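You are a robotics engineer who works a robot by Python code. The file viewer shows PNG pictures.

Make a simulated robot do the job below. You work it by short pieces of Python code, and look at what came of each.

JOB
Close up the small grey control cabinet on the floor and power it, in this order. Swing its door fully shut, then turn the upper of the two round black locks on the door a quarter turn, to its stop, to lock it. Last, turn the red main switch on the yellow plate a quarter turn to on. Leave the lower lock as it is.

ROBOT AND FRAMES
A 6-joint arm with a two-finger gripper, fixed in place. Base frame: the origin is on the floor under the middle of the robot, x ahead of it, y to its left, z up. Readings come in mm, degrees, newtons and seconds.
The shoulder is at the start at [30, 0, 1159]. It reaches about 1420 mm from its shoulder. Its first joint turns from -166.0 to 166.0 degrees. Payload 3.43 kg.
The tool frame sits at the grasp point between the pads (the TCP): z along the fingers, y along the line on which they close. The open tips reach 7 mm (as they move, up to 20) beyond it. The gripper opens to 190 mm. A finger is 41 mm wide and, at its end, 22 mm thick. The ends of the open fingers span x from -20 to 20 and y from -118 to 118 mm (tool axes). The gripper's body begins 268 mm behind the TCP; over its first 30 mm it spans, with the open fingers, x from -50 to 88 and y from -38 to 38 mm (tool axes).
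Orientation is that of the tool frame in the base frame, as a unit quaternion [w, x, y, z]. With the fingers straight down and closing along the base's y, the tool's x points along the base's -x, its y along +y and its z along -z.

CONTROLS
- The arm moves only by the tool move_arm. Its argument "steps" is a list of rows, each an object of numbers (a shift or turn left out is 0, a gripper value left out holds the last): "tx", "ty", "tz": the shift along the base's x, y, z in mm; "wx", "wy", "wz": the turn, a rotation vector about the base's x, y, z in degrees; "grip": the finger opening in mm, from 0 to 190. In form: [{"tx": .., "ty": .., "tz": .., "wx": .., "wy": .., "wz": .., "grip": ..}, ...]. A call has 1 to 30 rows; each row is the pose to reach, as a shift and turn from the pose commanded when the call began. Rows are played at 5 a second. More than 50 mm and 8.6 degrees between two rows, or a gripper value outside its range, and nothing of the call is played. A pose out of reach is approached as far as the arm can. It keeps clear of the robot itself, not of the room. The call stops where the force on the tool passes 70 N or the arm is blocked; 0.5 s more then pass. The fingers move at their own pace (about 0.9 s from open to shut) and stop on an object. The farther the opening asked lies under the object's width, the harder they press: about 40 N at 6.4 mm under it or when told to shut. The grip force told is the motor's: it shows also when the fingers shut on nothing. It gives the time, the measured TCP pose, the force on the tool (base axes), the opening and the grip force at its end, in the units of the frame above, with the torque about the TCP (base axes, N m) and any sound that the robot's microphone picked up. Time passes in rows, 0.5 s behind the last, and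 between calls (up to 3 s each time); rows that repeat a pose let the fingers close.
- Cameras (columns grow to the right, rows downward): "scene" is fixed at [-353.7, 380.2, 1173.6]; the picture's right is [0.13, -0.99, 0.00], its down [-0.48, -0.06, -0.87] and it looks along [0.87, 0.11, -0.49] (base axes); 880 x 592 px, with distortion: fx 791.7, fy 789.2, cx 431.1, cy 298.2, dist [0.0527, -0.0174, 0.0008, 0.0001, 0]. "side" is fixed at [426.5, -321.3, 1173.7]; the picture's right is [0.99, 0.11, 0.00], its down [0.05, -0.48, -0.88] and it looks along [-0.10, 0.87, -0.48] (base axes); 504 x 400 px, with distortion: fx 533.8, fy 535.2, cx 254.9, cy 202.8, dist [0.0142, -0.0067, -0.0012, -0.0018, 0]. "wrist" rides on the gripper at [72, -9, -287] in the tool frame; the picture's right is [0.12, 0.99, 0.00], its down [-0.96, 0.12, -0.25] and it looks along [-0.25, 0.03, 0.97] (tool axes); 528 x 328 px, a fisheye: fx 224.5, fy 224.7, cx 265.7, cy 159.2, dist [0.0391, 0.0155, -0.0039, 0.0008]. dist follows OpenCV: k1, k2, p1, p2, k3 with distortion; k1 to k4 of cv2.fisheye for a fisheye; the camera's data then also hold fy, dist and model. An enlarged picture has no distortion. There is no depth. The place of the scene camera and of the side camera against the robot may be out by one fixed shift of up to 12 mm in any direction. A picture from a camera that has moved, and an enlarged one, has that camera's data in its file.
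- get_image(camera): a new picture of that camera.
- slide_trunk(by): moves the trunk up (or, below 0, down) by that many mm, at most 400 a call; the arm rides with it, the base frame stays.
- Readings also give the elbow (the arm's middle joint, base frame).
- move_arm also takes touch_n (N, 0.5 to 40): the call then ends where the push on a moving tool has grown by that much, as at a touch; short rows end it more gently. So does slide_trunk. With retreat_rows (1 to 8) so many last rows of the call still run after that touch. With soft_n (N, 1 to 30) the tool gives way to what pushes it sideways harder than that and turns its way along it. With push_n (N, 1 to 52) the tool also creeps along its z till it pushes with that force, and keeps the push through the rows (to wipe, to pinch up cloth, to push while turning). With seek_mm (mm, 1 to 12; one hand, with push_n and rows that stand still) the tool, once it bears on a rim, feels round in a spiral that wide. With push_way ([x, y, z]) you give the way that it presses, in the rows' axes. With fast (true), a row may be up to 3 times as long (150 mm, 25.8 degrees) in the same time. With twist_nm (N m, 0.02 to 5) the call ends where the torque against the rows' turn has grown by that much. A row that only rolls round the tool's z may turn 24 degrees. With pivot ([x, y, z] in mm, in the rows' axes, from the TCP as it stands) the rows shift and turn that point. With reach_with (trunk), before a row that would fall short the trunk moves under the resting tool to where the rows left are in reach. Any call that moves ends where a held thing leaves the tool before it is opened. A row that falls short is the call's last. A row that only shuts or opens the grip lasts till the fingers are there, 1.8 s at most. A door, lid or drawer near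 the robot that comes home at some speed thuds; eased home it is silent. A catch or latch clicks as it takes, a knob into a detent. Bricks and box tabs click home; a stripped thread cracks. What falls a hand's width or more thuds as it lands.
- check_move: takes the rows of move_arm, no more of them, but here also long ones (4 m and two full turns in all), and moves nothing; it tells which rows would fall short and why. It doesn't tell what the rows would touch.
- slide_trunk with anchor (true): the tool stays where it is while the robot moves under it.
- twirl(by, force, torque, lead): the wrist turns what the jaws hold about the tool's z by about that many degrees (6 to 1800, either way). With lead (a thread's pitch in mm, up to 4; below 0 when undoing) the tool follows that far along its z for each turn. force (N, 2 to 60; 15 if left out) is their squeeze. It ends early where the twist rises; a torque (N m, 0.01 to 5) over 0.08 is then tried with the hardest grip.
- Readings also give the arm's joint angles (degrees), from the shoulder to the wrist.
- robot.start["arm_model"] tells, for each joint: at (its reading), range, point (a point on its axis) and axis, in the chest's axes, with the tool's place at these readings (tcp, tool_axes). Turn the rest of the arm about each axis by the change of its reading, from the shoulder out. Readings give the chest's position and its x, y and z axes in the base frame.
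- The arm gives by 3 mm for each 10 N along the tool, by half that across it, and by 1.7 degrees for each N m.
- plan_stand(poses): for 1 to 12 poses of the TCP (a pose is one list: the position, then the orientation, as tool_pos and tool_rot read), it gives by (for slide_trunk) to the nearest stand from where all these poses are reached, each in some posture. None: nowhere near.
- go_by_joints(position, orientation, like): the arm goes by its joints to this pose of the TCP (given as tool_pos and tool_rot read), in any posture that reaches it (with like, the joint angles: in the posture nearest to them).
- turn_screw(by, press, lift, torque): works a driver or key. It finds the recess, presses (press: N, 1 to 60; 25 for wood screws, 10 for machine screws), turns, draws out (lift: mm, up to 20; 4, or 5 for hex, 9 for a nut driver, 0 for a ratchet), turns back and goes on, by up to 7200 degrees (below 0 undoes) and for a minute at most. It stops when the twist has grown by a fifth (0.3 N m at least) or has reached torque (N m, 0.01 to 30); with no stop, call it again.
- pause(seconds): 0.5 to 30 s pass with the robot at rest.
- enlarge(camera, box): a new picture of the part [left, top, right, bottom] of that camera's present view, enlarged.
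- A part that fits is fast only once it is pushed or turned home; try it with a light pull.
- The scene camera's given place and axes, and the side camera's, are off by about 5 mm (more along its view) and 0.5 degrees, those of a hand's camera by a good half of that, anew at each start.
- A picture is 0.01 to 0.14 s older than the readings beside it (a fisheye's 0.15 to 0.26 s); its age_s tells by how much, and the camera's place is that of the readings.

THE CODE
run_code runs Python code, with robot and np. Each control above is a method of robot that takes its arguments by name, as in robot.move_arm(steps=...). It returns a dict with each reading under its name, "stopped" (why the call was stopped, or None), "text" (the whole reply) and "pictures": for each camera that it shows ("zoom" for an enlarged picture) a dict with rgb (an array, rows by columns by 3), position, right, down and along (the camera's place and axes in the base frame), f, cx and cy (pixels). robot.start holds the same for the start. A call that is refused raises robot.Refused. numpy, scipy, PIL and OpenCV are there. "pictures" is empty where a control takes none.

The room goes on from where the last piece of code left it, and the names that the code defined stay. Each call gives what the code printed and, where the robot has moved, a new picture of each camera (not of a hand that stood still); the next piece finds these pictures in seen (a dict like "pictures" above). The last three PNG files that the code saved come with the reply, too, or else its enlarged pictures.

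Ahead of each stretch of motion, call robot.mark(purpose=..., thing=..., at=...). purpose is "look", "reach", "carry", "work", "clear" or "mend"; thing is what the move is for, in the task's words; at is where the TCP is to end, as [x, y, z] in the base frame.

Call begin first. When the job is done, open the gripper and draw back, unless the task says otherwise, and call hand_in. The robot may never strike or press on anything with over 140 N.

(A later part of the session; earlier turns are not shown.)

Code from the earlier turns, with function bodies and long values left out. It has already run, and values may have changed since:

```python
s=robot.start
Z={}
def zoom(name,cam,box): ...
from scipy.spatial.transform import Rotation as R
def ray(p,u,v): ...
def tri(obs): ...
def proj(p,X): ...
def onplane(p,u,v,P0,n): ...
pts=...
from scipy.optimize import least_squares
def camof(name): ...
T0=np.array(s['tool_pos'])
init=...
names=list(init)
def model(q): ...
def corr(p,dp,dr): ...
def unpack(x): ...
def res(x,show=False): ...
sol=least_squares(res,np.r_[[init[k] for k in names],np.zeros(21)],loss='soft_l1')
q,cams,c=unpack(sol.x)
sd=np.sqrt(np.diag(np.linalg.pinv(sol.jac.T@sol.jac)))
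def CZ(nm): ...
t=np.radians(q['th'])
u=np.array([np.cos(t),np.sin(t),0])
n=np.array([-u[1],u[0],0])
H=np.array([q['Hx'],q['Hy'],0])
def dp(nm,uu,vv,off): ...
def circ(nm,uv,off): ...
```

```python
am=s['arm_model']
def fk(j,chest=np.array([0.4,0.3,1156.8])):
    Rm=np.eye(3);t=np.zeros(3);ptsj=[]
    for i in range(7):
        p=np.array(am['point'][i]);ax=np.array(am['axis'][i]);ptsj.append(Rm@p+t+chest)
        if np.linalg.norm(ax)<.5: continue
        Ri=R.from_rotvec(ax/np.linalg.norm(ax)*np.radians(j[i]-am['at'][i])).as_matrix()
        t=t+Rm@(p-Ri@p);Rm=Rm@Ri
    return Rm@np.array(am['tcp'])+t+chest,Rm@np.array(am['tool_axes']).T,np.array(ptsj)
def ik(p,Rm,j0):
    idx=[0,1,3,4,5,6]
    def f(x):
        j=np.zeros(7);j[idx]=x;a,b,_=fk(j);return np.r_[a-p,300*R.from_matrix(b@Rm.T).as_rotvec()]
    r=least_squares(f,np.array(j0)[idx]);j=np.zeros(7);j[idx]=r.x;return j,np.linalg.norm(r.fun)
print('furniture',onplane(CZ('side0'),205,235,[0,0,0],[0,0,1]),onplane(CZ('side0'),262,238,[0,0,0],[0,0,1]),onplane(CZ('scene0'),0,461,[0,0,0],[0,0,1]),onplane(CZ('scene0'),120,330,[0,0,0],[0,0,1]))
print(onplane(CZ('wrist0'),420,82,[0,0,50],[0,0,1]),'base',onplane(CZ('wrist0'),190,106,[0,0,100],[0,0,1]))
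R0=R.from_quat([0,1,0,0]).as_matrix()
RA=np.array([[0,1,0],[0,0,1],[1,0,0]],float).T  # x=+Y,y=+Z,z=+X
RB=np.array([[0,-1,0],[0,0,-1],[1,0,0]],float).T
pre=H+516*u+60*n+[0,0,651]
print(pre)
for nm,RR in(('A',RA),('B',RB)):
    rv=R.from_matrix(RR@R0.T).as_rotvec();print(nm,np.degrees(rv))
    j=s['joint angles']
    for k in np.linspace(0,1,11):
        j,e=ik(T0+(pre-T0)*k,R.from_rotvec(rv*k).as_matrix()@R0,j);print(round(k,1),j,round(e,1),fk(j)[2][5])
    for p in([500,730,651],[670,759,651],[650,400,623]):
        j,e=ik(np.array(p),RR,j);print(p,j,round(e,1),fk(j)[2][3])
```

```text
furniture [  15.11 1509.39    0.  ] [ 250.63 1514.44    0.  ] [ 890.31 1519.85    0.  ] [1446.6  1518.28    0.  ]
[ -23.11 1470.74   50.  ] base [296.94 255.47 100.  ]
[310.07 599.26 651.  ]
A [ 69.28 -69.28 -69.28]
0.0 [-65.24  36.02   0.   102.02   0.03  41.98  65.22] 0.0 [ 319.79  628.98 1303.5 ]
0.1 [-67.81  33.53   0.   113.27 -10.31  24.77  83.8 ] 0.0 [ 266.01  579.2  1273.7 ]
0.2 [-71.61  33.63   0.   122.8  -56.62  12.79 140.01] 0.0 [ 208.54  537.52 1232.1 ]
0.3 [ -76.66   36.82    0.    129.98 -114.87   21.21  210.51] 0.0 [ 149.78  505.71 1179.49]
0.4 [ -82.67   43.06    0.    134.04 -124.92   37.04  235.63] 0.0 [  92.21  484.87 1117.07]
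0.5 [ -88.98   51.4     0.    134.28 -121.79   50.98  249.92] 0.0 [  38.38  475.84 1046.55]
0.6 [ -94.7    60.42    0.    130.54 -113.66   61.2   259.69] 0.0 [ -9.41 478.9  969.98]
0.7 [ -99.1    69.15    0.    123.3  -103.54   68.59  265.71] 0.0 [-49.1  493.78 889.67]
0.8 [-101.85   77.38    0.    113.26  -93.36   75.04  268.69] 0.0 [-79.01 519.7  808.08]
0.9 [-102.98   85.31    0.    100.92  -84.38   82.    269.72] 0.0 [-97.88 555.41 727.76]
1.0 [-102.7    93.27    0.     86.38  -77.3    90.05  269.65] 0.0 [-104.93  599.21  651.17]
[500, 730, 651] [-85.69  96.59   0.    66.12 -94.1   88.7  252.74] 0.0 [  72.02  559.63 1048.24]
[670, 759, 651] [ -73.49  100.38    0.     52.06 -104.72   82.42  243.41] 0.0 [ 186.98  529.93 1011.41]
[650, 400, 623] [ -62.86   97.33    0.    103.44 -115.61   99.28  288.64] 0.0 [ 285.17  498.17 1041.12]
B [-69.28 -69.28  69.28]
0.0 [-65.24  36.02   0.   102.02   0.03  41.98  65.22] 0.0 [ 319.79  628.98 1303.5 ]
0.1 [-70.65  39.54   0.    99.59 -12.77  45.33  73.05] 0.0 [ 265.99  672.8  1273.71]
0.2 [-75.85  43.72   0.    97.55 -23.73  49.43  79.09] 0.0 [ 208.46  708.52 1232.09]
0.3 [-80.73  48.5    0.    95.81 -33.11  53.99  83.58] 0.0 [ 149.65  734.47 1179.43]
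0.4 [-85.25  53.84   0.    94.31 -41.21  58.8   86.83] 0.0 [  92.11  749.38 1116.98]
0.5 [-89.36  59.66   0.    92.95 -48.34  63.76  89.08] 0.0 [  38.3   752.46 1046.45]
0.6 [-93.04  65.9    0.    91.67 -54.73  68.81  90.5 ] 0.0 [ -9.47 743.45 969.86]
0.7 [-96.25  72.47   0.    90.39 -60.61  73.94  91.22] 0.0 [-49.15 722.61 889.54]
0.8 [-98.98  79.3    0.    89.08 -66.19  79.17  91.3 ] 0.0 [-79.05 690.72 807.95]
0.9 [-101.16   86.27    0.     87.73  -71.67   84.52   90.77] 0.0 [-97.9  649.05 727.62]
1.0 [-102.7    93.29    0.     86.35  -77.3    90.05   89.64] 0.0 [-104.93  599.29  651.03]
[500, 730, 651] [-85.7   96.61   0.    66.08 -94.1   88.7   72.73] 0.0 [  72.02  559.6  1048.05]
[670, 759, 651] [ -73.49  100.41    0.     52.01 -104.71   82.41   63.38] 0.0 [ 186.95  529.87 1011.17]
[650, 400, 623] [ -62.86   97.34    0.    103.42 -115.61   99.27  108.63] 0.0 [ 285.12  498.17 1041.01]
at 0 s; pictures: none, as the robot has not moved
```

```python
cmd={'p':T0.copy(),'R':R0.copy()}
def rows_for(poses):
    rows=[]
    for p,Rm,g in poses:
        d=np.array(p,float)-cmd['p'];w=np.degrees(R.from_matrix(Rm@cmd['R'].T).as_rotvec())
        r=dict(tx=d[0],ty=d[1],tz=d[2],wx=w[0],wy=w[1],wz=w[2])
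        if g is not None:r['grip']=g
        rows.append({k:round(float(v),3) for k,v in r.items()})
    return rows
def Rof(r):
    w,x,y,z=r['tool_rot'];return R.from_quat([x,y,z,w]).as_matrix()
def go(poses,**kw):
    global last
    last=robot.move_arm(steps=rows_for(poses),**kw);print(last['text'])
    if last['stopped'] is None: cmd['p']=np.array(poses[-1][0],float);cmd['R']=poses[-1][1]
    else: cmd['p']=np.array(last['tool_pos']);cmd['R']=Rof(last)
    return last
def ease(N,a=.25):
    t=(np.arange(N)+.5)/N;v=np.minimum(1,np.minimum(t,1-t)/a);return np.cumsum(v)/v.sum()
def tcp_on_door(th,uu,gap=0):
    t=np.radians(th);u=np.array([np.cos(t),np.sin(t),0]);n=np.array([-u[1],u[0],0])
    return H+uu*u+(11+gap)*n+np.array([-8,-9.5,651])
P3=tcp_on_door(q['th'],520,20);P2=P3+55*n+[0,0,15];P1=T0+55*n+[0,0,-70]
rv=R.from_matrix(RB@R0.T).as_rotvec()
poses=[]
for k in ease(21):
    p=(1-k)**3*T0+3*k*(1-k)**2*P1+3*k*k*(1-k)*P2+k**3*P3
    g=190-140*min(1,k/.35);Rm=R.from_rotvec(rv*k).as_matrix()@R0
    poses.append((p,Rm,g))
    cs=np.array([p+Rm@[sx*21,sy*(g/2+25),20] for sx in(-1,1) for sy in(-1,1)])
    print(p,round(g),'clear',((cs-H)@n).min().round(),cs[:,2].min().round())
ck=robot.check_move(steps=rows_for(poses));print(ck['text'])
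```

```text
[319.04 628.36 887.22] 188 clear -58.0 866.0
[316.82 626.47 883.28] 180 clear -51.0 859.0
[313.32 623.39 876.38] 168 clear -40.0 848.0
[308.82 619.27 866.08] 151 clear -25.0 832.0
[303.72 614.3  851.89] 130 clear -9.0 812.0
[298.75 609.04 834.24] 104 clear 8.0 789.0
[294.81 604.38 815.74] 79 clear 23.0 768.0
[291.92 600.39 796.72] 53 clear 34.0 750.0
[290.05 597.13 777.52] 50 clear 40.0 728.0
[289.21 594.63 758.48] 50 clear 44.0 706.0
[289.39 592.97 739.94] 50 clear 46.0 685.0
[290.59 592.19 722.23] 50 clear 47.0 666.0
[292.79 592.34 705.68] 50 clear 47.0 648.0
[295.99 593.48 690.65] 50 clear 44.0 633.0
[300.19 595.66 677.46] 50 clear 40.0 621.0
[305.38 598.94 666.45] 50 clear 35.0 611.0
[310.62 602.67 659.01] 50 clear 28.0 605.0
[315.19 606.17 654.63] 50 clear 22.0 602.0
[318.71 609.01 652.33] 50 clear 18.0 601.0
[320.94 610.85 651.29] 50 clear 15.0 601.0
[321.7  611.48 651.  ] 50 clear 14.0 601.0
would fall short: row 8, 9, 10, 11, 12, 13, 14, 15, 16, 17, 18, 19, 20, 21 (row 8: the arm would meet the robot's body; short by 7.0 mm and 3.0 degrees; no clear posture reaches the last pose from here; with reach_with the robot looks for a place from which the rows are in reach)
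at 0 s; pictures: scene, wrist, side
```

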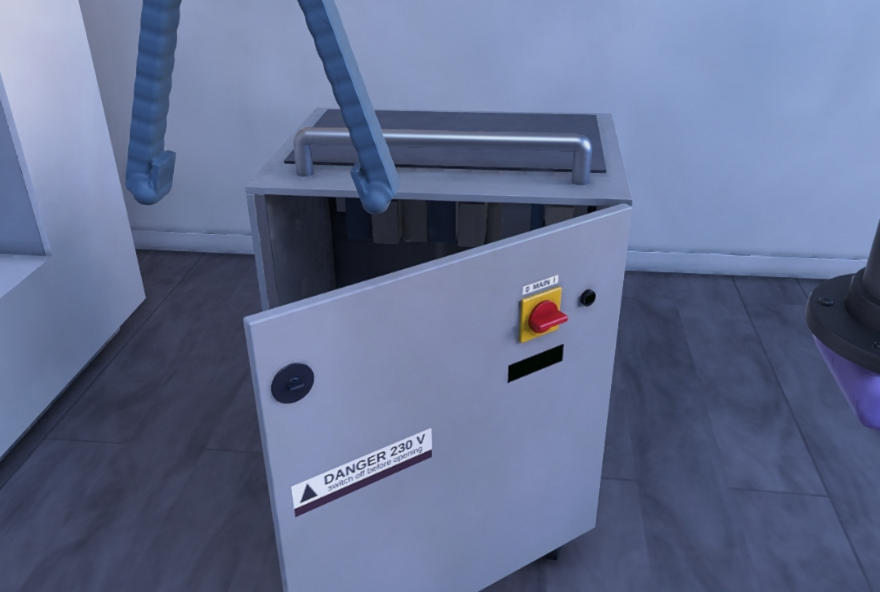

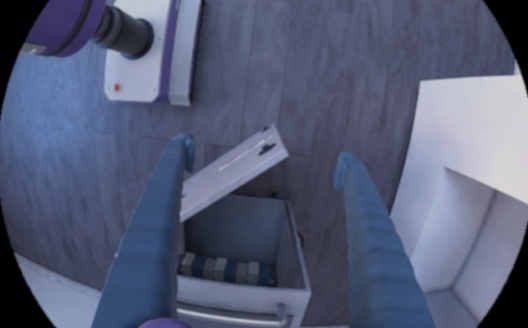

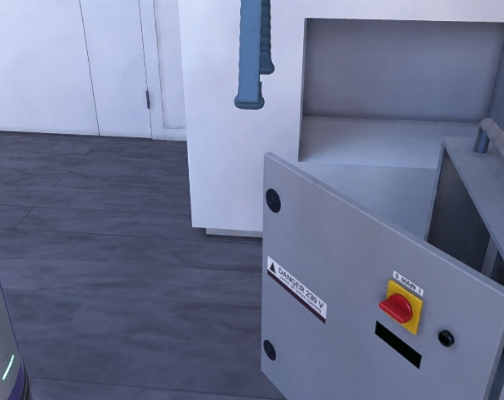

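```python
def quat(Rm):
    x,y,z,w=R.from_matrix(Rm).as_quat();return [float(w),float(x),float(y),float(z)]
def chk(poses,lab=''):
    try: t=robot.check_move(steps=rows_for(poses))['text']
    except robot.Refused as e: t='REF '+str(e)
    print(lab,t);return t
j0=np.array(s['joint angles'])
j=j0
for p,Rm,g in poses[:9]: j,e=ik(p,Rm,j);print(j)
def jpath(ja,jb,N=10): return [(*fk(ja+(np.array(jb)-ja)*k)[:2],None) for k in np.linspace(0,1,N+1)[1:]]
for i,d in[(0,-50),(1,50),(4,-80),(5,50),(6,80)]:
    jb=j0.copy();jb[i]+=d;chk(jpath(j0,jb),f'J{i} {d}')
for lab,p,Rm in[('pre',P3,RB),('lockB',[670,759,651],RB),('lockA',[670,759,651],RA),('swB',[660,400,623],RB),('swA',[660,400,623],RA)]:
    print(lab,robot.plan_stand(poses=[[float(x) for x in p]+quat(Rm)])['text'])
```

```text
[-65.61  36.15   0.   101.97  -0.8   42.11  65.79]
[-66.71  36.57   0.   101.82  -3.25  42.52  67.45]
[-68.54  37.36   0.   101.58  -7.2   43.27  70.11]
[-71.06  38.67   0.   101.25 -12.48  44.46  73.61]
[-74.23  40.66   0.   100.82 -18.81  46.22  77.69]
[-77.8   43.42   0.   100.26 -25.53  48.56  81.86]
[-81.2   46.6    0.    99.59 -31.56  51.17  85.37]
[-84.39  50.16   0.    98.76 -36.97  54.02  88.25]
[-87.36  54.05   0.    97.76 -41.81  57.08  90.5 ]
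J0 -50 would fall short: row 3, 4, 5, 6, 7, 8, 9, 10 (row 3: the arm would meet the robot's body; short by 24.0 mm and 2.0 degrees; no clear posture reaches the last pose from here; it does with the tool turned by [23.0, -19.0, 0.0] degrees about the base axes; with reach_with the robot looks for a place from which the rows are in reach)
J1 50 every row is in reach
J4 -80 every row is in reach
J5 50 every row is in reach
J6 80 every row is in reach
pre by: None
lockB by: -100.0
lockA by: -100.0
swB by: 0.0
swA by: 0.0
at 0 s; pictures: scene, wrist, side
```

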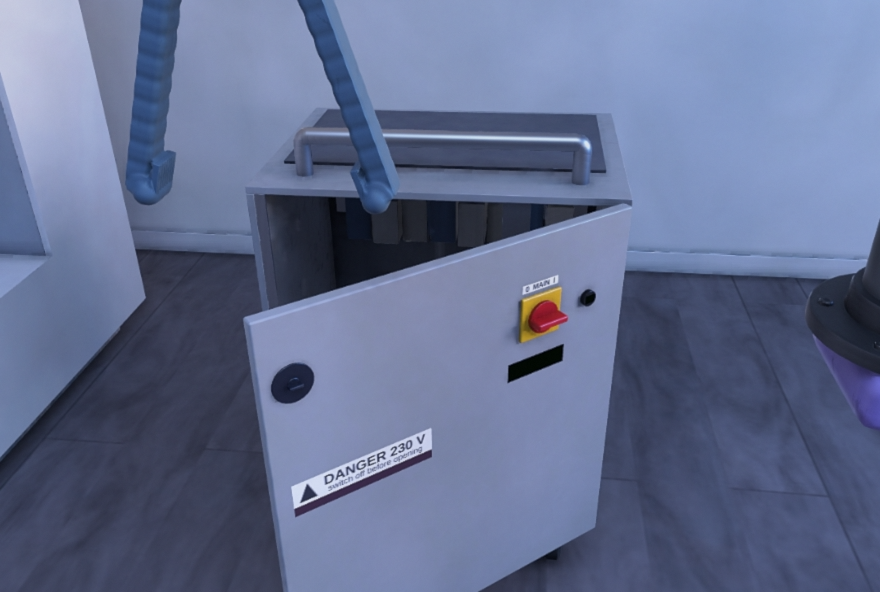

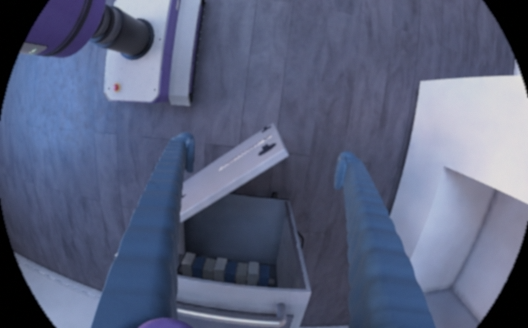

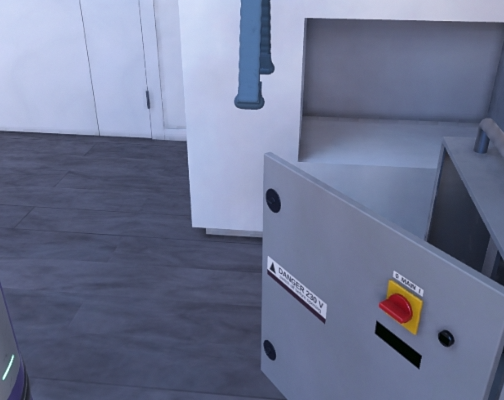

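```python
for J2,J3 in[(45,100),(60,95),(75,85),(85,70),(92,62),(100,52)]:
    ja=np.array([-62,J2,0,J3,-50,60,70.]);jb=ja.copy();jb[0]=-102
    ps=jpath(j0,ja,10)+jpath(ja,jb,20)
    chk(ps,f'J2={J2}: (row 10+i => J1=-62-2i)')
```

```text
J2=45: (row 10+i => J1=-62-2i) would fall short: row 21, 22, 23, 24, 25, 26, 27, 28, 29, 30 (row 21: the arm would meet the robot's body; short by 9.0 mm and 1.0 degrees; no clear posture reaches the last pose from here; with reach_with the robot looks for a place from which the rows are in reach)
J2=60: (row 10+i => J1=-62-2i) would fall short: row 21, 22, 23, 24, 25, 26, 27, 28, 29, 30 (row 21: the arm would meet the robot's body; short by 9.0 mm and 1.0 degrees; no clear posture reaches the last pose from here; with reach_with the robot looks for a place from which the rows are in reach)
J2=75: (row 10+i => J1=-62-2i) would fall short: row 21, 22, 23, 24, 25, 26, 27, 28, 29, 30 (row 21: the arm would meet the robot's body; short by 9.0 mm and 1.0 degrees; no clear posture reaches the last pose from here; with reach_with the robot looks for a place from which the rows are in reach)
J2=85: (row 10+i => J1=-62-2i) would fall short: row 21, 22, 23, 24, 25, 26, 27, 28, 29, 30 (row 21: the arm would meet the robot's body; short by 11.0 mm and 1.0 degrees; no clear posture reaches the last pose from here; with reach_with the robot looks for a place from which the rows are in reach)
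J2=92: (row 10+i => J1=-62-2i) would fall short: row 21, 22, 23, 24, 25, 26, 27, 28, 29, 30 (row 21: the arm would meet the robot's body; short by 10.0 mm and 1.0 degrees; no clear posture reaches the last pose from here; with reach_with the robot looks for a place from which the rows are in reach)
J2=100: (row 10+i => J1=-62-2i) would fall short: row 21, 22, 23, 24, 25, 26, 27, 28, 29, 30 (row 21: the arm would meet the robot's body; short by 10.0 mm and 1.0 degrees; no clear posture reaches the last pose from here; with reach_with the robot looks for a place from which the rows are in reach)
at 0 s; pictures: scene, wrist, side
```

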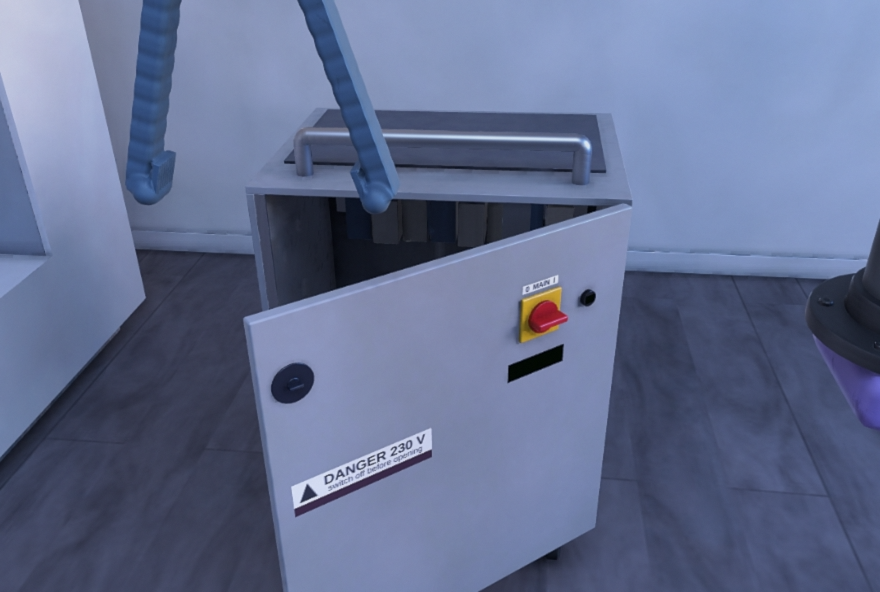

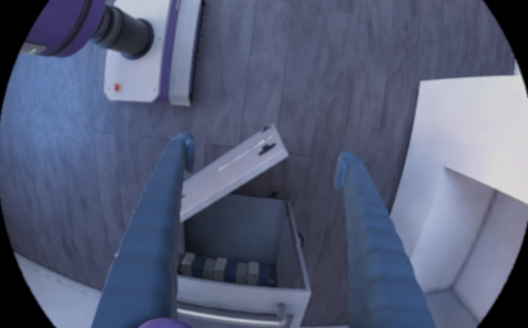

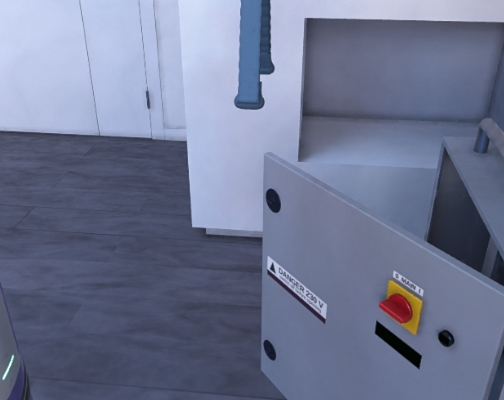

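```python
def Rz(a):return R.from_rotvec([0,0,np.radians(a)]).as_matrix()
def Ry(a):return R.from_rotvec([0,np.radians(a),0]).as_matrix()
def Rx(a):return R.from_rotvec([np.radians(a),0,0]).as_matrix()
PH0=q['th']-90
def doorpose(phi,gap=0):
    pitch=52*np.clip((phi-3)/(PH0-3),0,1)**0.85
    Rm=Rz(phi)@Ry(pitch)@RB
    u=Rz(phi)@[0,1,0];n=Rz(phi)@[-1,0,0]
    c=H+516*u+(11+gap)*n+[0,0,651+36+11*np.radians(pitch)]   # upper fingertip's centre
    return c-Rm@[0,-36,8],Rm,50
P3,R3,_=doorpose(PH0,18)
P2=P3+20*n+[0,0,50];P1=T0+55*n+[0,0,-70]
rv=R.from_matrix(R3@R0.T).as_rotvec();print(np.degrees(rv))
reach=[];j=j0
for k in ease(16):
    p=(1-k)**3*T0+3*k*(1-k)**2*P1+3*k*k*(1-k)*P2+k**3*P3
    g=190-140*min(1,k/.35);Rm=R.from_rotvec(rv*k).as_matrix()@R0
    reach.append((p,Rm,g));j,e=ik(p,Rm,j)
    cs=np.array([p+Rm@[sx*21,sy*(g/2+25),20] for sx in(-1,1) for sy in(-1,1)])
    print(p,round(g),'clear',((cs-H)@n).min().round(),cs[:,2].min().round(),j)
push=[doorpose(f) for f in np.linspace(PH0,0,8)]
for p,Rm,g in push: j,e=ik(p,Rm,j);print(p,j)
LK=push[-1][0]
chk(reach+push+[(LK,Rx(50)@RB,None),(LK,Rx(98)@RB,None),(LK-[40,0,0],Rx(98)@RB,None),(np.array([610,580,640]),Rx(-45)@RB,None),(np.array([660,400,623]),Rx(-180)@RB,None),(np.array([660,400,623]),Rx(-85)@RB,None)])
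```

```text
[-19.93 -42.79 124.28]
[318.5  627.9  886.31] 186 clear -55.0 866.0 [-65.6   36.05   0.   102.34  -0.71  41.63  64.84]
[314.83 624.71 879.66] 173 clear -41.0 857.0 [-66.66  36.17   0.   103.33  -3.    40.52  63.76]
[309.43 619.75 868.4 ] 152 clear -20.0 843.0 [-68.4   36.42   0.   105.05  -7.06  38.57  62.27]
[303.27 613.5  852.31] 123 clear 6.0 823.0 [-70.78  36.91   0.   107.58 -13.43  35.65  60.98]
[298.09 607.38 833.6 ] 90 clear 29.0 802.0 [-73.36  37.66   0.   110.65 -22.09  32.15  61.  ]
[294.71 602.32 814.74] 57 clear 45.0 781.0 [-75.75  38.65   0.   113.86 -32.87  28.74  63.23]
[292.92 598.29 795.91] 50 clear 40.0 760.0 [-77.87  39.91   0.   117.18 -46.59  25.82  68.44]
[292.53 595.29 777.31] 50 clear 34.0 738.0 [-79.66  41.45   0.   120.55 -63.68  24.03  76.96]
[293.34 593.3  759.13] 50 clear 28.0 718.0 [-81.06  43.3    0.   123.9  -83.07  24.07  87.61]
[295.14 592.29 741.55] 50 clear 23.0 698.0 [ -81.99   45.47    0.    127.15 -101.95   26.31   97.47]
[297.73 592.25 724.78] 50 clear 18.0 680.0 [ -82.35   47.93    0.    130.22 -117.95   30.57  103.97]
[300.93 593.17 708.98] 50 clear 15.0 663.0 [ -82.05   50.65    0.    133.02 -130.63   36.25  106.45]
[304.06 594.73 696.13] 50 clear 12.0 649.0 [ -81.18   53.15    0.    135.15 -139.58   41.87  105.69]
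[306.41 596.29 687.56] 50 clear 11.0 641.0 [ -80.2    54.96    0.    136.47 -145.12   46.02  103.73]
[307.84 597.39 682.7 ] 50 clear 11.0 636.0 [ -79.45   56.03    0.    137.15 -148.2    48.48  102.06]
[308.32 597.78 681.12] 50 clear 11.0 635.0 [ -79.18   56.39    0.    137.37 -149.2    49.29  101.43]
[322.1  609.37 681.12] [ -77.75   56.18    0.    135.56 -149.44   47.72   99.69]
[362.23 645.24 675.91] [ -79.34   60.37    0.    129.51 -140.86   52.23   98.83]
[406.32 677.01 670.84] [ -80.27   65.      0.    122.   -132.2    56.52   96.59]
[453.99 704.19 665.99] [ -80.45   70.19    0.    112.92 -123.93   61.03   93.  ]
[504.8  726.36 661.38] [ -79.86   76.11    0.    102.01 -116.58   66.16   88.18]
[558.31 743.11 657.08] [ -78.49   83.1     0.     88.73 -110.72   72.13   82.09]
[614.22 754.1  653.05] [ -76.34   92.03    0.     71.44 -107.08   79.12   74.13]
[669.06 758.92 651.  ] [ -73.55  100.38    0.     52.11 -104.66   82.46   63.44]
 would fall short: row 29, 30 (row 29: joint 6 at its end (1 is at the shoulder); short by 85.0 mm and 109.0 degrees; another posture of the arm reaches the last pose; with reach_with the robot looks for a place from which the rows are in reach)
at 0 s; pictures: scene, wrist, side
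```

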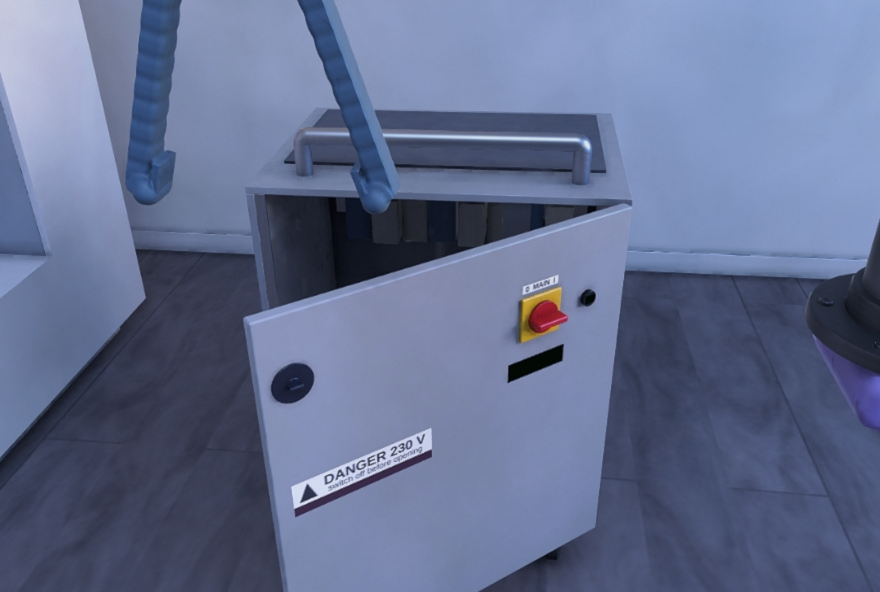

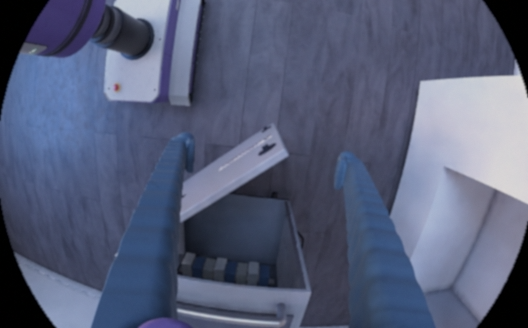

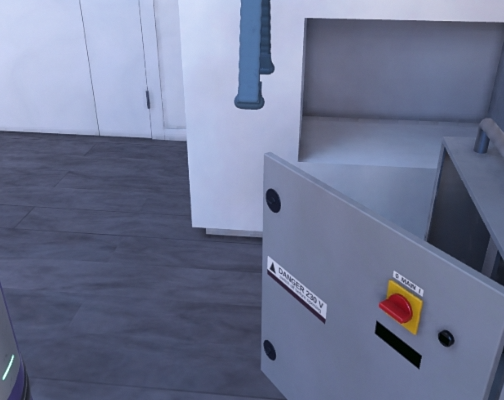

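```python
P2=P3+16*n+[0,0,50];P1=T0+42*n+[0,0,-70]
reach=[]
for k in ease(22):
    p=(1-k)**3*T0+3*k*(1-k)**2*P1+3*k*k*(1-k)*P2+k**3*P3
    reach.append((p,R.from_rotvec(rv*k).as_matrix()@R0,190-140*min(1,k/.3)))
t=chk(reach)
if 'every row' in t:
    robot.mark(purpose='reach',thing='cabinet door',at=[float(x) for x in P3])
    go(reach)
    zoom('sd_a','side',[225,120,325,240])
    zoom('sc_a','scene',[220,290,370,420])
    zoom('w_a','wrist',[200,90,340,230])
```

```text
every row is in reach
time: 5.5
tool_pos: [308.2, 597.2, 680.2]
tool_rot: [-0.295, 0.858, -0.399, 0.137]
contact_force: [0.2, 0.1, -0.1]
wrist_torque: [0.0, 0.01, 0.0]
gripper_width: 49.9
finger_force: 0.1
joint angles: [-79.1, 56.4, 0.0, 137.5, -149.4, 49.4, 101.4]
elbow: [123.2, 491.9, 1439.2]
joints allow a turn about the tool's z of: [70.0, -270.0]
trunk travel left (down, up): [-136.0, 304.0]
chest position: [0.1, 0.2, 1156.8]
chest axes: [[1.0, 0.0, -0.0002], [0.0, 1.0, -0.0001], [0.0002, 0.0001, 1.0]]
sd_a 3.30 times; it has an f, cx and cy of its own (396, 504, 3)
sc_a 4.51 times; it has an f, cx and cy of its own (587, 880, 3)
w_a 3.55 times; it has an f, cx and cy of its own (528, 528, 3)
at 6 s; pictures: scene, wrist, side, 047_zoom.png, 048_zoom.png, 049_zoom.png
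```

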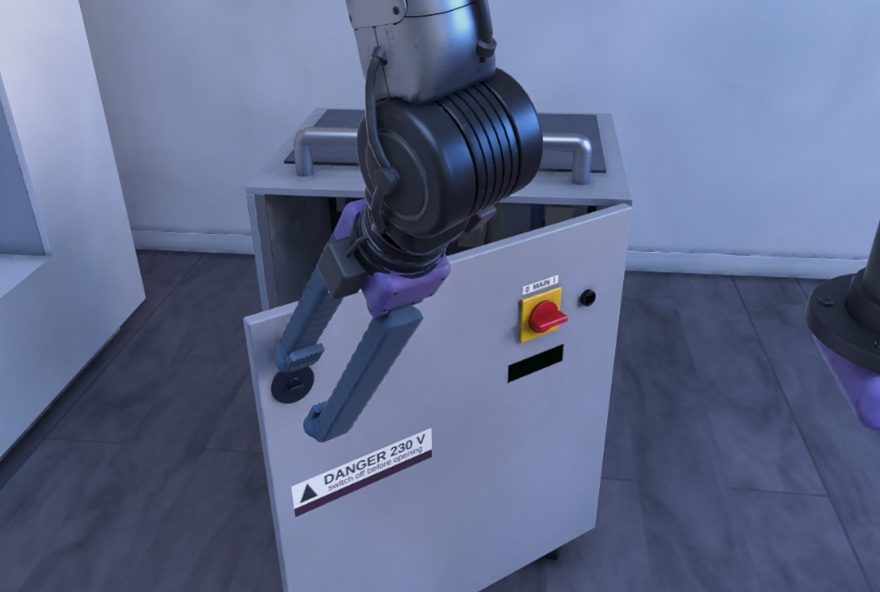

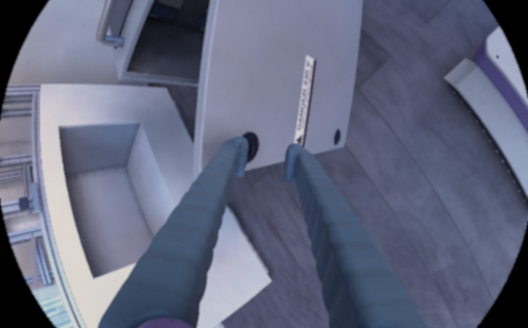

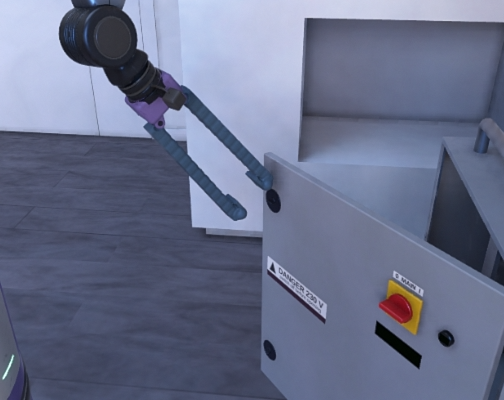

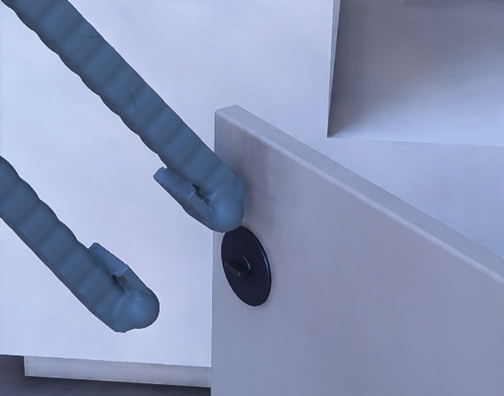

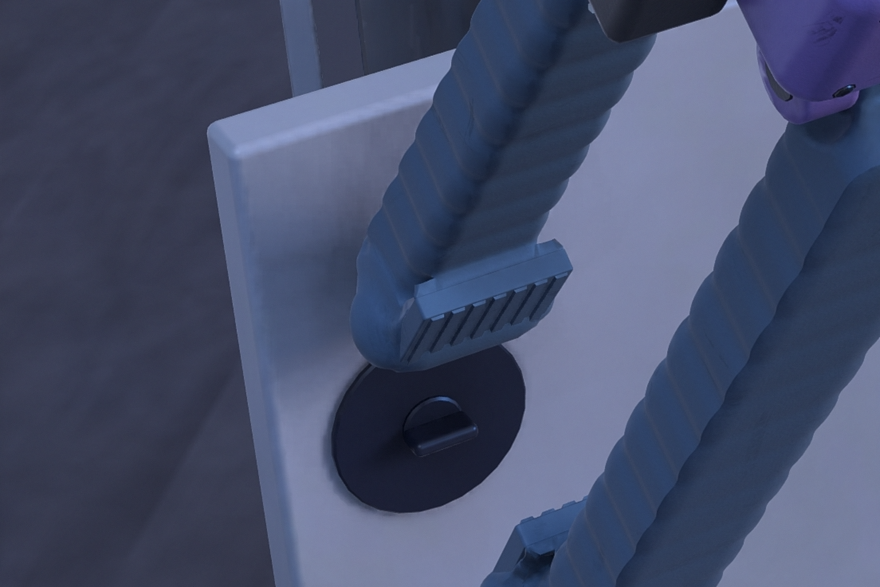

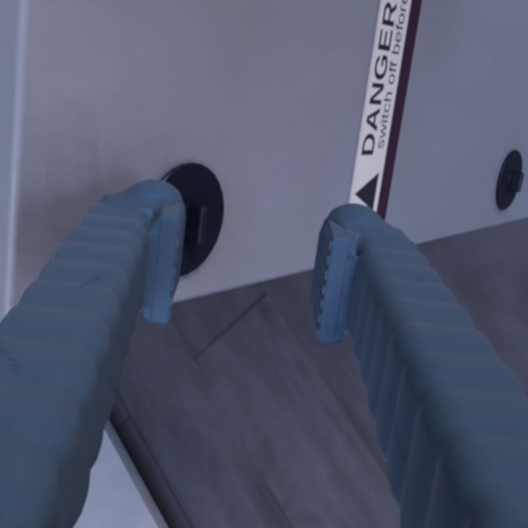

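```python
T1=np.array(last['tool_pos']);R1=Rof(last)
zoom('w_a2','wrist',[225,120,315,190])
zoom('w_a3','wrist',[255,45,365,155])
zoom('sd_a2','side',[212,160,292,226])
```

```text
w_a2 5.74 times; it has an f, cx and cy of its own (528, 528, 3)
w_a3 4.14 times; it has an f, cx and cy of its own (528, 528, 3)
sd_a2 6.01 times; it has an f, cx and cy of its own (396, 504, 3)
at 6 s; pictures: 051_zoom.png, 052_zoom.png, 053_zoom.png
```

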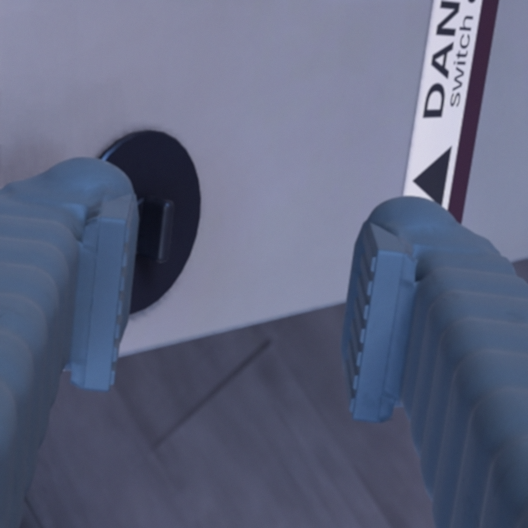

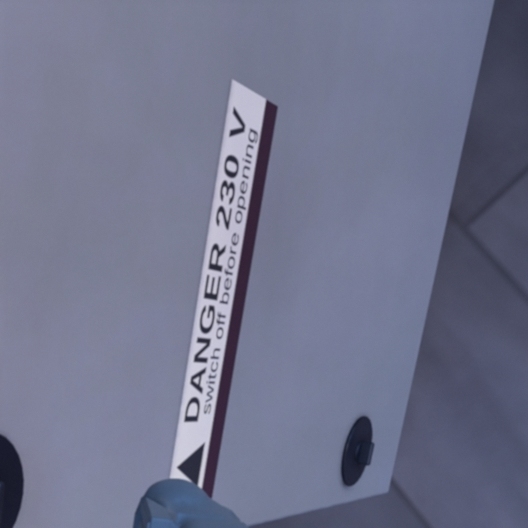

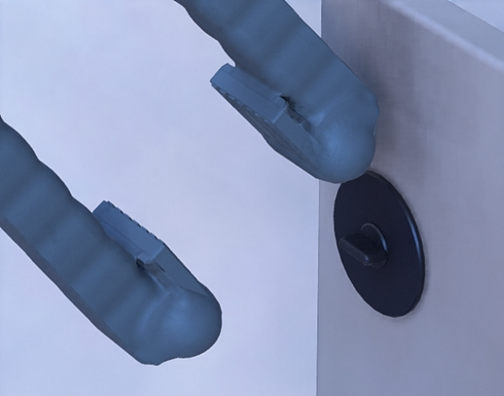

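```python
WR={k:R0 for k in Z if camof(k)=='wrist'}
for k in('w_a','w_a2','w_a3'):WR[k]=R1
init2=dict(q);init2.pop('kz2');init2.update(gb=25,gc=-22);names=list(init2)
model0=model
extra=[]
def model2(q):
    PP,LL=model0(q)
    t=np.radians(q['th']);u=np.array([np.cos(t),np.sin(t),0]);n=np.array([-u[1],u[0],0])
    D=lambda a,b,z:np.array([q['Hx'],q['Hy'],z])+a*u+b*n
    G=lambda sx,sy:T1+R1@[sx*q['fa'],sy*q['gb'],q['gc']]
    PP+=[(D(q['ku']+q['kl'],q['kn'],q['kz']),[('w_a2',161,259)]),(D(q['ku']-q['kl'],q['kn'],q['kz']),[('w_a2',167,203)]),
     (D(q['d1'],.3,q['dz0']),[('w_a3',233,79)]),(D(q['d1'],.3,q['dz1']),[('w_a3',279,105)]),(D(q['Wd']-1,-1,q['zb']),[('w_a3',389,492)]),
     (G(1,-1),[('sd_a2',210,81),('sc_a',572,269),('w_a2',127,221)]),(G(-1,-1),[('sc_a',424,319),('w_a2',109,388)]),
     (G(1,1),[('sd_a2',104,203),('w_a2',378,251)]),(G(-1,1),[('w_a2',355,417),('sc_a',519,526)])]
    for f in extra:
        a,b=f(q);PP+=a;LL+=b
    return PP,LL
def CZ(nm,cm=None):
    cm=cm or cams;dp_,dr=cm[camof(nm)]
    if camof(nm)=='wrist': M=WR[nm]@R0.T;dp_=M@dp_;dr=M@dr
    return corr(Z[nm],dp_,dr)
def res(x,show=False):
    q,cm,c=unpack(x);r=[]
    PP,LL=model2(q)
    for X,obs in PP:
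        for nm,uu,vv in obs:
            p=CZ(nm,cm);e=(proj(p,X)-[uu,vv])*np.linalg.norm(X-p['position'])/p['f']
            r+=list(e/0.6)
            if show and np.abs(e).max()>.7:print(nm,uu,vv,e)
    for X,d,(nm,uu,vv) in LL:
        o,dd=ray(CZ(nm,cm),uu,vv);m=np.cross(d,dd);m/=np.linalg.norm(m);r.append((X-o)@m/0.8)
    sg=np.array([4]*3+[.5]*3+[4]*3+[.5]*3+[2.5]*3+[.3]*3+[6]*3)
    return np.r_[r,c/sg]
def fit(q0):
    global q,cams,c,H,u,n
    sol=least_squares(res,np.r_[[q0[k] for k in names],c],loss='soft_l1')
    q,cams,c=unpack(sol.x);res(sol.x,True)
    sd=np.sqrt(np.diag(np.linalg.pinv(sol.jac.T@sol.jac)))
    print({k:(float(round(q[k],1)),float(round(sd[i],1))) for i,k in enumerate(names)});print(cams)
    t=np.radians(q['th']);u=np.array([np.cos(t),np.sin(t),0]);n=np.array([-u[1],u[0],0]);H=np.array([q['Hx'],q['Hy'],0])
fit(init2)
for uv in [(210,81),(270,141),(322,179),(345,182),(368,168),(375,140),(378,102),(104,203),(166,245),(212,292),(222,320),(210,350),(185,358)]:
    print(uv,R1.T@(onplane(CZ('sd_a2'),*uv,T1+R1@[13,0,0],R1[:,0])-T1))
```

```text
w_door 378 262 [-1.08 -0.53]
w_door 401 296 [-0.65  0.73]
sc_hinge 514 309 [ 1.38 -0.18]
w_door 311 109 [ 2.13 -0.22]
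w_lock 320 23 [ 1.14 -0.01]
w_mid 213 264 [-0.72  0.73]
sc_fR 257 236 [-0.85  0.41]
w_fA 353 213 [ 0.4  -0.83]
w_fA 346 448 [-0.11 -0.98]
sd_f 290 178 [-0.7  -0.76]
w_a2 161 259 [ 0.18 -1.02]
sd_a2 210 81 [16.72 10.62]
w_a2 127 221 [0.17 0.95]
sc_a 424 319 [ 1.18 -0.74]
w_a2 109 388 [0.25 1.43]
sd_a2 104 203 [15.96 10.37]
w_a2 378 251 [0.59 1.08]
w_a2 355 417 [0.02 1.37]
sc_a 519 526 [ 0.11 -1.07]
{'Hx': (691.8, 1.9), 'Hy': (240.4, 1.8), 'th': (130.2, 0.1), 'Wd': (558.7, 2.3), 'zt': (739.2, 1.0), 'zb': (135.4, 2.6), 'd0': (536.0, 2.2), 'd1': (335.0, 1.5), 'dz0': (502.1, 1.2), 'dz1': (452.1, 1.4), 'l0': (189.2, 1.2), 'l1': (129.2, 1.1), 'lz0': (671.5, 1.1), 'lz1': (659.4, 1.1), 'p0': (209.4, 1.2), 'p1': (108.8, 1.0), 'pz0': (554.8, 1.2), 'pz1': (525.2, 1.3), 'ku': (519.5, 2.2), 'kz': (649.5, 1.0), 'kn': (11.6, 0.4), 'kl': (7.5, 0.3), 'bu': (159.2, 1.1), 'bl': (23.4, 0.4), 'bn': (31.9, 0.5), 'bz': (624.3, 1.1), 'Cx': (710.8, 1.7), 'Cy': (800.2, 1.3), 'Cz': (740.7, 1.2), 'psi': (90.3, 0.2), 'W': (560.4, 2.2), 'fa': (18.2, 0.3), 'fb': (87.7, 0.4), 'fc': (34.1, 1.3), 'tk': (18.0, 0.5), 'gb': (26.0, 0.4), 'gc': (-30.7, 2.1)}
{'scene': (array([ 3.5 , -0.11, -5.47]), array([0.76, 0.37, 0.  ])), 'side': (array([ 0.12, -7.72, -2.39]), array([-0.06, -0.3 ,  0.17])), 'wrist': (array([ 0.06, -0.58, -0.76]), array([-0.02,  0.09,  0.19]))}
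(210, 81) [ 13.   -21.59 -51.73]
(270, 141) [ 13.   -22.79 -16.04]
(322, 179) [ 13.   -27.03  12.14]
(345, 182) [ 13.   -32.07  20.78]
(368, 168) [ 13.   -40.97  24.39]
(375, 140) [ 13.   -48.98  18.34]
(378, 102) [ 13.   -58.1    8.02]
(104, 203) [ 13.    29.47 -50.79]
(166, 245) [ 13.    24.93 -19.7 ]
(212, 292) [13.   25.09  8.88]
(222, 320) [13.   29.28 20.53]
(210, 350) [13.   39.12 25.46]
(185, 358) [13.   46.77 19.41]
at 6 s; pictures: none, as the robot has not moved
```

```python
def model2(q):
    PP,LL=model0(q)
    t=np.radians(q['th']);u=np.array([np.cos(t),np.sin(t),0]);n=np.array([-u[1],u[0],0])
    D=lambda a,b,z:np.array([q['Hx'],q['Hy'],z])+a*u+b*n
    G=lambda sx,sy:T1+R1@[sx*q['fa'],sy*q['gb'],q['gc']]
    PP+=[(D(q['ku']+q['kl'],q['kn'],q['kz']),[('w_a2',161,259)]),(D(q['ku']-q['kl'],q['kn'],q['kz']),[('w_a2',167,203)]),
     (D(q['d1'],.3,q['dz0']),[('w_a3',233,79)]),(D(q['d1'],.3,q['dz1']),[('w_a3',279,105)]),(D(q['Wd']-1,-1,q['zb']),[('w_a3',389,492)]),
     (G(1,-1),[('sc_a',572,269),('w_a2',127,221)]),(G(-1,-1),[('sd_a2',210,81),('sc_a',424,319),('w_a2',109,388)]),
     (G(1,1),[('w_a2',378,251)]),(G(-1,1),[('sd_a2',104,201),('w_a2',355,417),('sc_a',519,526)])]
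    for f in extra:
        a,b=f(q);PP+=a;LL+=b
    return PP,LL
fit(q)
print(onplane(CZ('sc_hinge'),514,309,[0,0,q['zt']-1],[0,0,1]),onplane(CZ('sc_hinge'),468,284,[0,0,q['zt']-1],[0,0,1]),onplane(CZ('sc_hinge'),522,258,[0,0,q['Cz']],[0,0,1]))
```

```text
w_door 378 262 [-0.92 -0.55]
sc_hinge 514 309 [ 1.1 -0.2]
w_door 311 109 [ 1.84 -0.29]
w_lock 320 23 [ 0.84 -0.08]
w_mid 213 264 [-0.89  0.69]
w_a3 279 105 [-0.36  0.79]
{'Hx': (689.6, 1.7), 'Hy': (240.2, 1.9), 'th': (130.0, 0.1), 'Wd': (557.7, 2.4), 'zt': (738.5, 0.8), 'zb': (136.0, 2.4), 'd0': (535.2, 2.3), 'd1': (334.4, 1.6), 'dz0': (501.9, 1.0), 'dz1': (451.9, 1.1), 'l0': (188.8, 1.2), 'l1': (128.8, 1.1), 'lz0': (670.8, 0.8), 'lz1': (658.7, 0.8), 'p0': (209.1, 1.2), 'p1': (108.5, 1.0), 'pz0': (554.3, 0.9), 'pz1': (524.8, 1.0), 'ku': (518.4, 2.3), 'kz': (648.8, 0.8), 'kn': (11.5, 0.4), 'kl': (7.6, 0.3), 'bu': (158.8, 1.2), 'bl': (23.3, 0.4), 'bn': (31.9, 0.5), 'bz': (623.7, 0.9), 'Cx': (710.7, 1.7), 'Cy': (799.0, 1.1), 'Cz': (740.1, 1.1), 'psi': (90.1, 0.2), 'W': (559.8, 2.3), 'fa': (18.4, 0.2), 'fb': (87.7, 0.4), 'fc': (32.9, 1.3), 'tk': (17.9, 0.5), 'gb': (26.4, 0.2), 'gc': (-25.1, 1.0)}
{'scene': (array([ 2.49,  2.79, -7.91]), array([ 0.79,  0.3 , -0.2 ])), 'side': (array([-3.47, -6.42, -3.89]), array([-0.05, -0.27, -0.03])), 'wrist': (array([-0.18, -0.51, -2.06]), array([0.02, 0.08, 0.03]))}
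[689.12 242.72 737.48] [702.19 251.18 737.48] [711.57 239.27 740.08]
at 6 s; pictures: none, as the robot has not moved
```

```python
KZ=648.0
def doorpose(phi,gap=0):
    pitch=52*np.clip((phi-3)/(PH0-3),0,1)**0.85
    Rm=Rz(phi)@Ry(pitch)@RB
    u=Rz(phi)@[0,1,0];n=Rz(phi)@[-1,0,0]
    c=H+518.6*u+(11+gap)*n+[0,0,KZ+36+11*np.radians(pitch)+2*pitch/52]
    return c-Rm@[0,-36,8],Rm,50
Ltot=18+np.radians(PH0-2.0)*518
push=[]
for k in ease(27):
    d=k*Ltot
    push.append(doorpose(PH0,18-d) if d<18 else doorpose(PH0-np.degrees((d-18)/518)))
print(push[0][0],push[-1][0])
if 'every row' in chk(push):
    robot.mark(purpose='work',thing='cabinet door',at=[672,759,648])
    go(push)
    for nm,cam,box in[('sd_b','side',[385,130,475,225]),('w_b','wrist',[215,110,315,205])]:zoom(nm,cam,box)
    WR['w_b']=Rof(last)
```

```text
[309.15 597.88 680.12] [652.47 757.79 648.  ]
 every row is in reach
time: 11.2
tool_pos: [652.9, 757.8, 647.7]
tool_rot: [-0.508, 0.509, -0.492, 0.491]
contact_force: [-0.4, -0.5, -0.1]
wrist_torque: [0.0, 0.0, -0.02]
gripper_width: 49.9
finger_force: 0.1
joint angles: [-74.3, 98.9, 0.0, 57.3, -106.2, 82.9, 67.3]
elbow: [176.9, 536.5, 1027.5]
joints allow a turn about the tool's z of: [100.0, -240.0]
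trunk travel left (down, up): [-136.0, 304.0]
chest position: [0.4, 0.4, 1156.8]
chest axes: [[1.0, 0.0, -0.0004], [0.0, 1.0, -0.0003], [0.0004, 0.0003, 1.0]]
sd_b 4.17 times; it has an f, cx and cy of its own (396, 504, 3)
w_b 5.13 times; it has an f, cx and cy of its own (528, 528, 3)
at 11 s; pictures: scene, wrist, side, 056_zoom.png, 057_zoom.png
```

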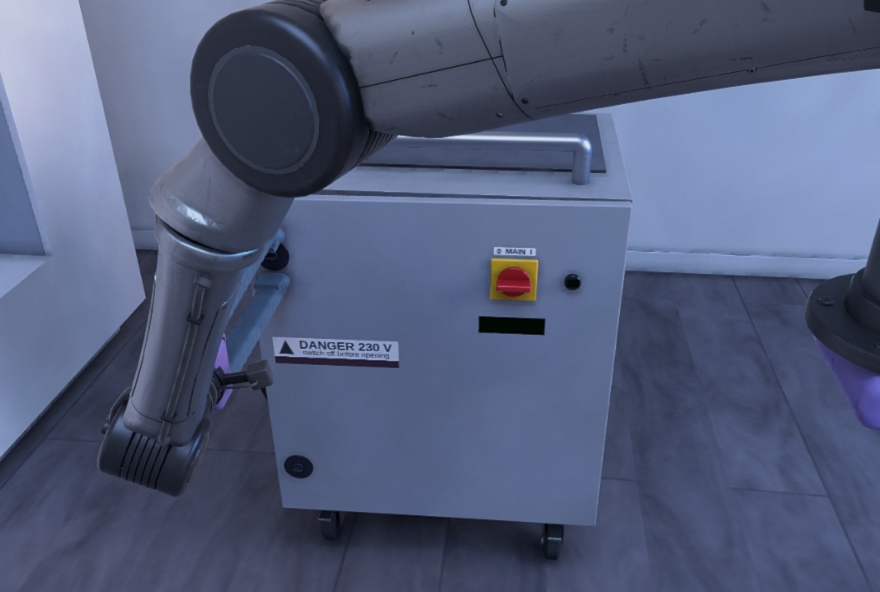

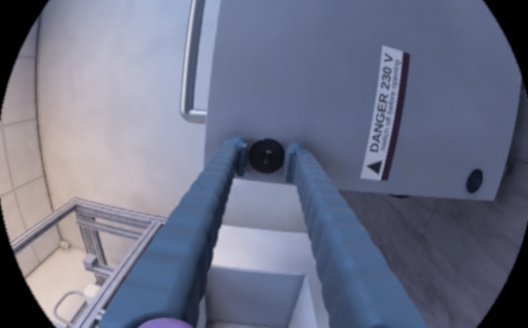

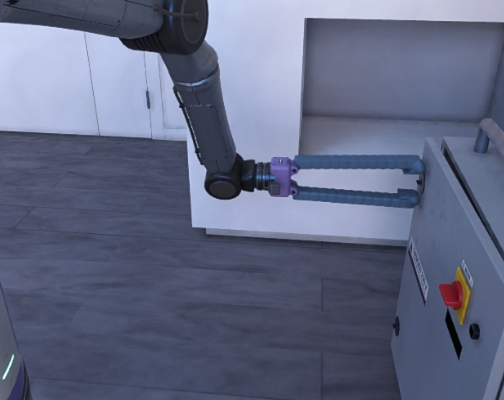

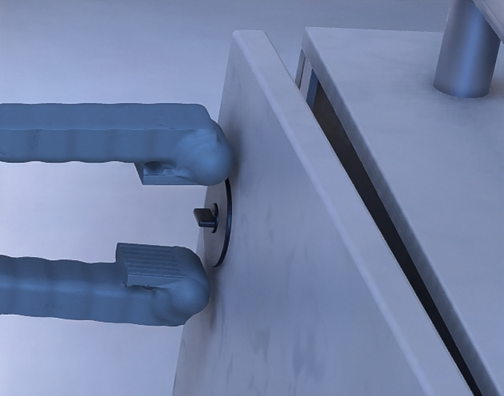

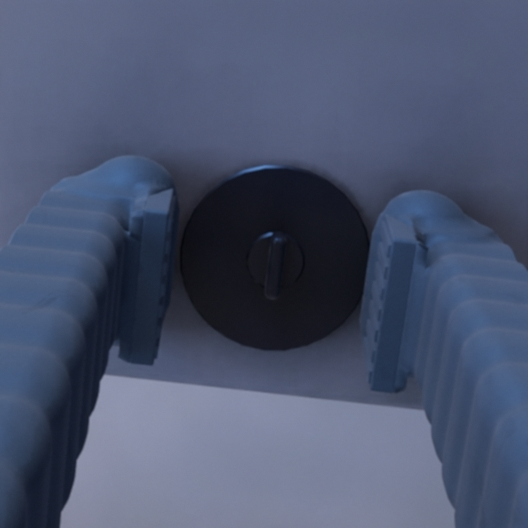

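```python
T2=np.array(last['tool_pos']);R2=Rof(last)
for zz in(15,17,19):
    X=onplane(CZ('w_b'),275.5,259,T2+R2@[0,0,zz],R2[:,2]);print(zz,X,R2.T@(X-T2))
X,e=tri([(CZ('w_b'),275,266),(CZ('sd_b'),197,218)]);print('wing tip',X,e,R2.T@(X-T2))
KZ=647.3
p0=cmd['p'].copy();pe=np.array([680,759,KZ])
ps=[(p0+(pe-p0)*k,Rz(2*max(0,1-k/.65))@RB,50) for k in np.linspace(0,1,11)[1:]]
robot.mark(purpose='work',thing='cabinet door',at=[673,759,647.3])
go(ps,touch_n=6);print(last['stopped'])
for nm,cam,box in[('sd_c','side',[395,130,475,215]),('w_c','wrist',[225,115,305,195])]:zoom(nm,cam,box)
WR['w_c']=Rof(last)
```

```text
15 [667.93 757.22 646.02] [ 1.09  1.65 15.  ]
17 [669.91 757.77 645.95] [ 0.61  1.72 17.  ]
19 [671.89 758.32 645.87] [ 0.13  1.79 19.  ]
wing tip [662.63 757.98 646.7 ] [0.64 0.64] [0.15 0.98 9.74]
time: 13.4
tool_pos: [671.3, 758.8, 645.7]
tool_rot: [0.5, -0.5, 0.5, -0.5]
contact_force: [-0.7, -0.3, -0.2]
wrist_torque: [-0.03, -0.06, -0.03]
gripper_width: 49.9
finger_force: 0.0
joint angles: [-73.5, 100.9, 0.0, 51.5, -104.7, 82.4, 63.3]
elbow: [186.4, 529.3, 1006.5]
joints allow a turn about the tool's z of: [110.0, -230.0]
trunk travel left (down, up): [-136.0, 304.0]
chest position: [0.4, 0.4, 1156.8]
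chest axes: [[1.0, 0.0, -0.0004], [0.0, 1.0, -0.0002], [0.0004, 0.0002, 1.0]]
stopped in row 9: the force on the tool changed by as much as was asked; the commanded pose now lies on the row's line, as far along as the tool got
stopped in row 9: the force on the tool changed by as much as was asked; the commanded pose now lies on the row's line, as far along as the tool got
sd_c 4.66 times; it has an f, cx and cy of its own (396, 504, 3)
w_c 6.46 times; it has an f, cx and cy of its own (528, 528, 3)
at 13 s; pictures: scene, wrist, side, 060_zoom.png, 061_zoom.png
```

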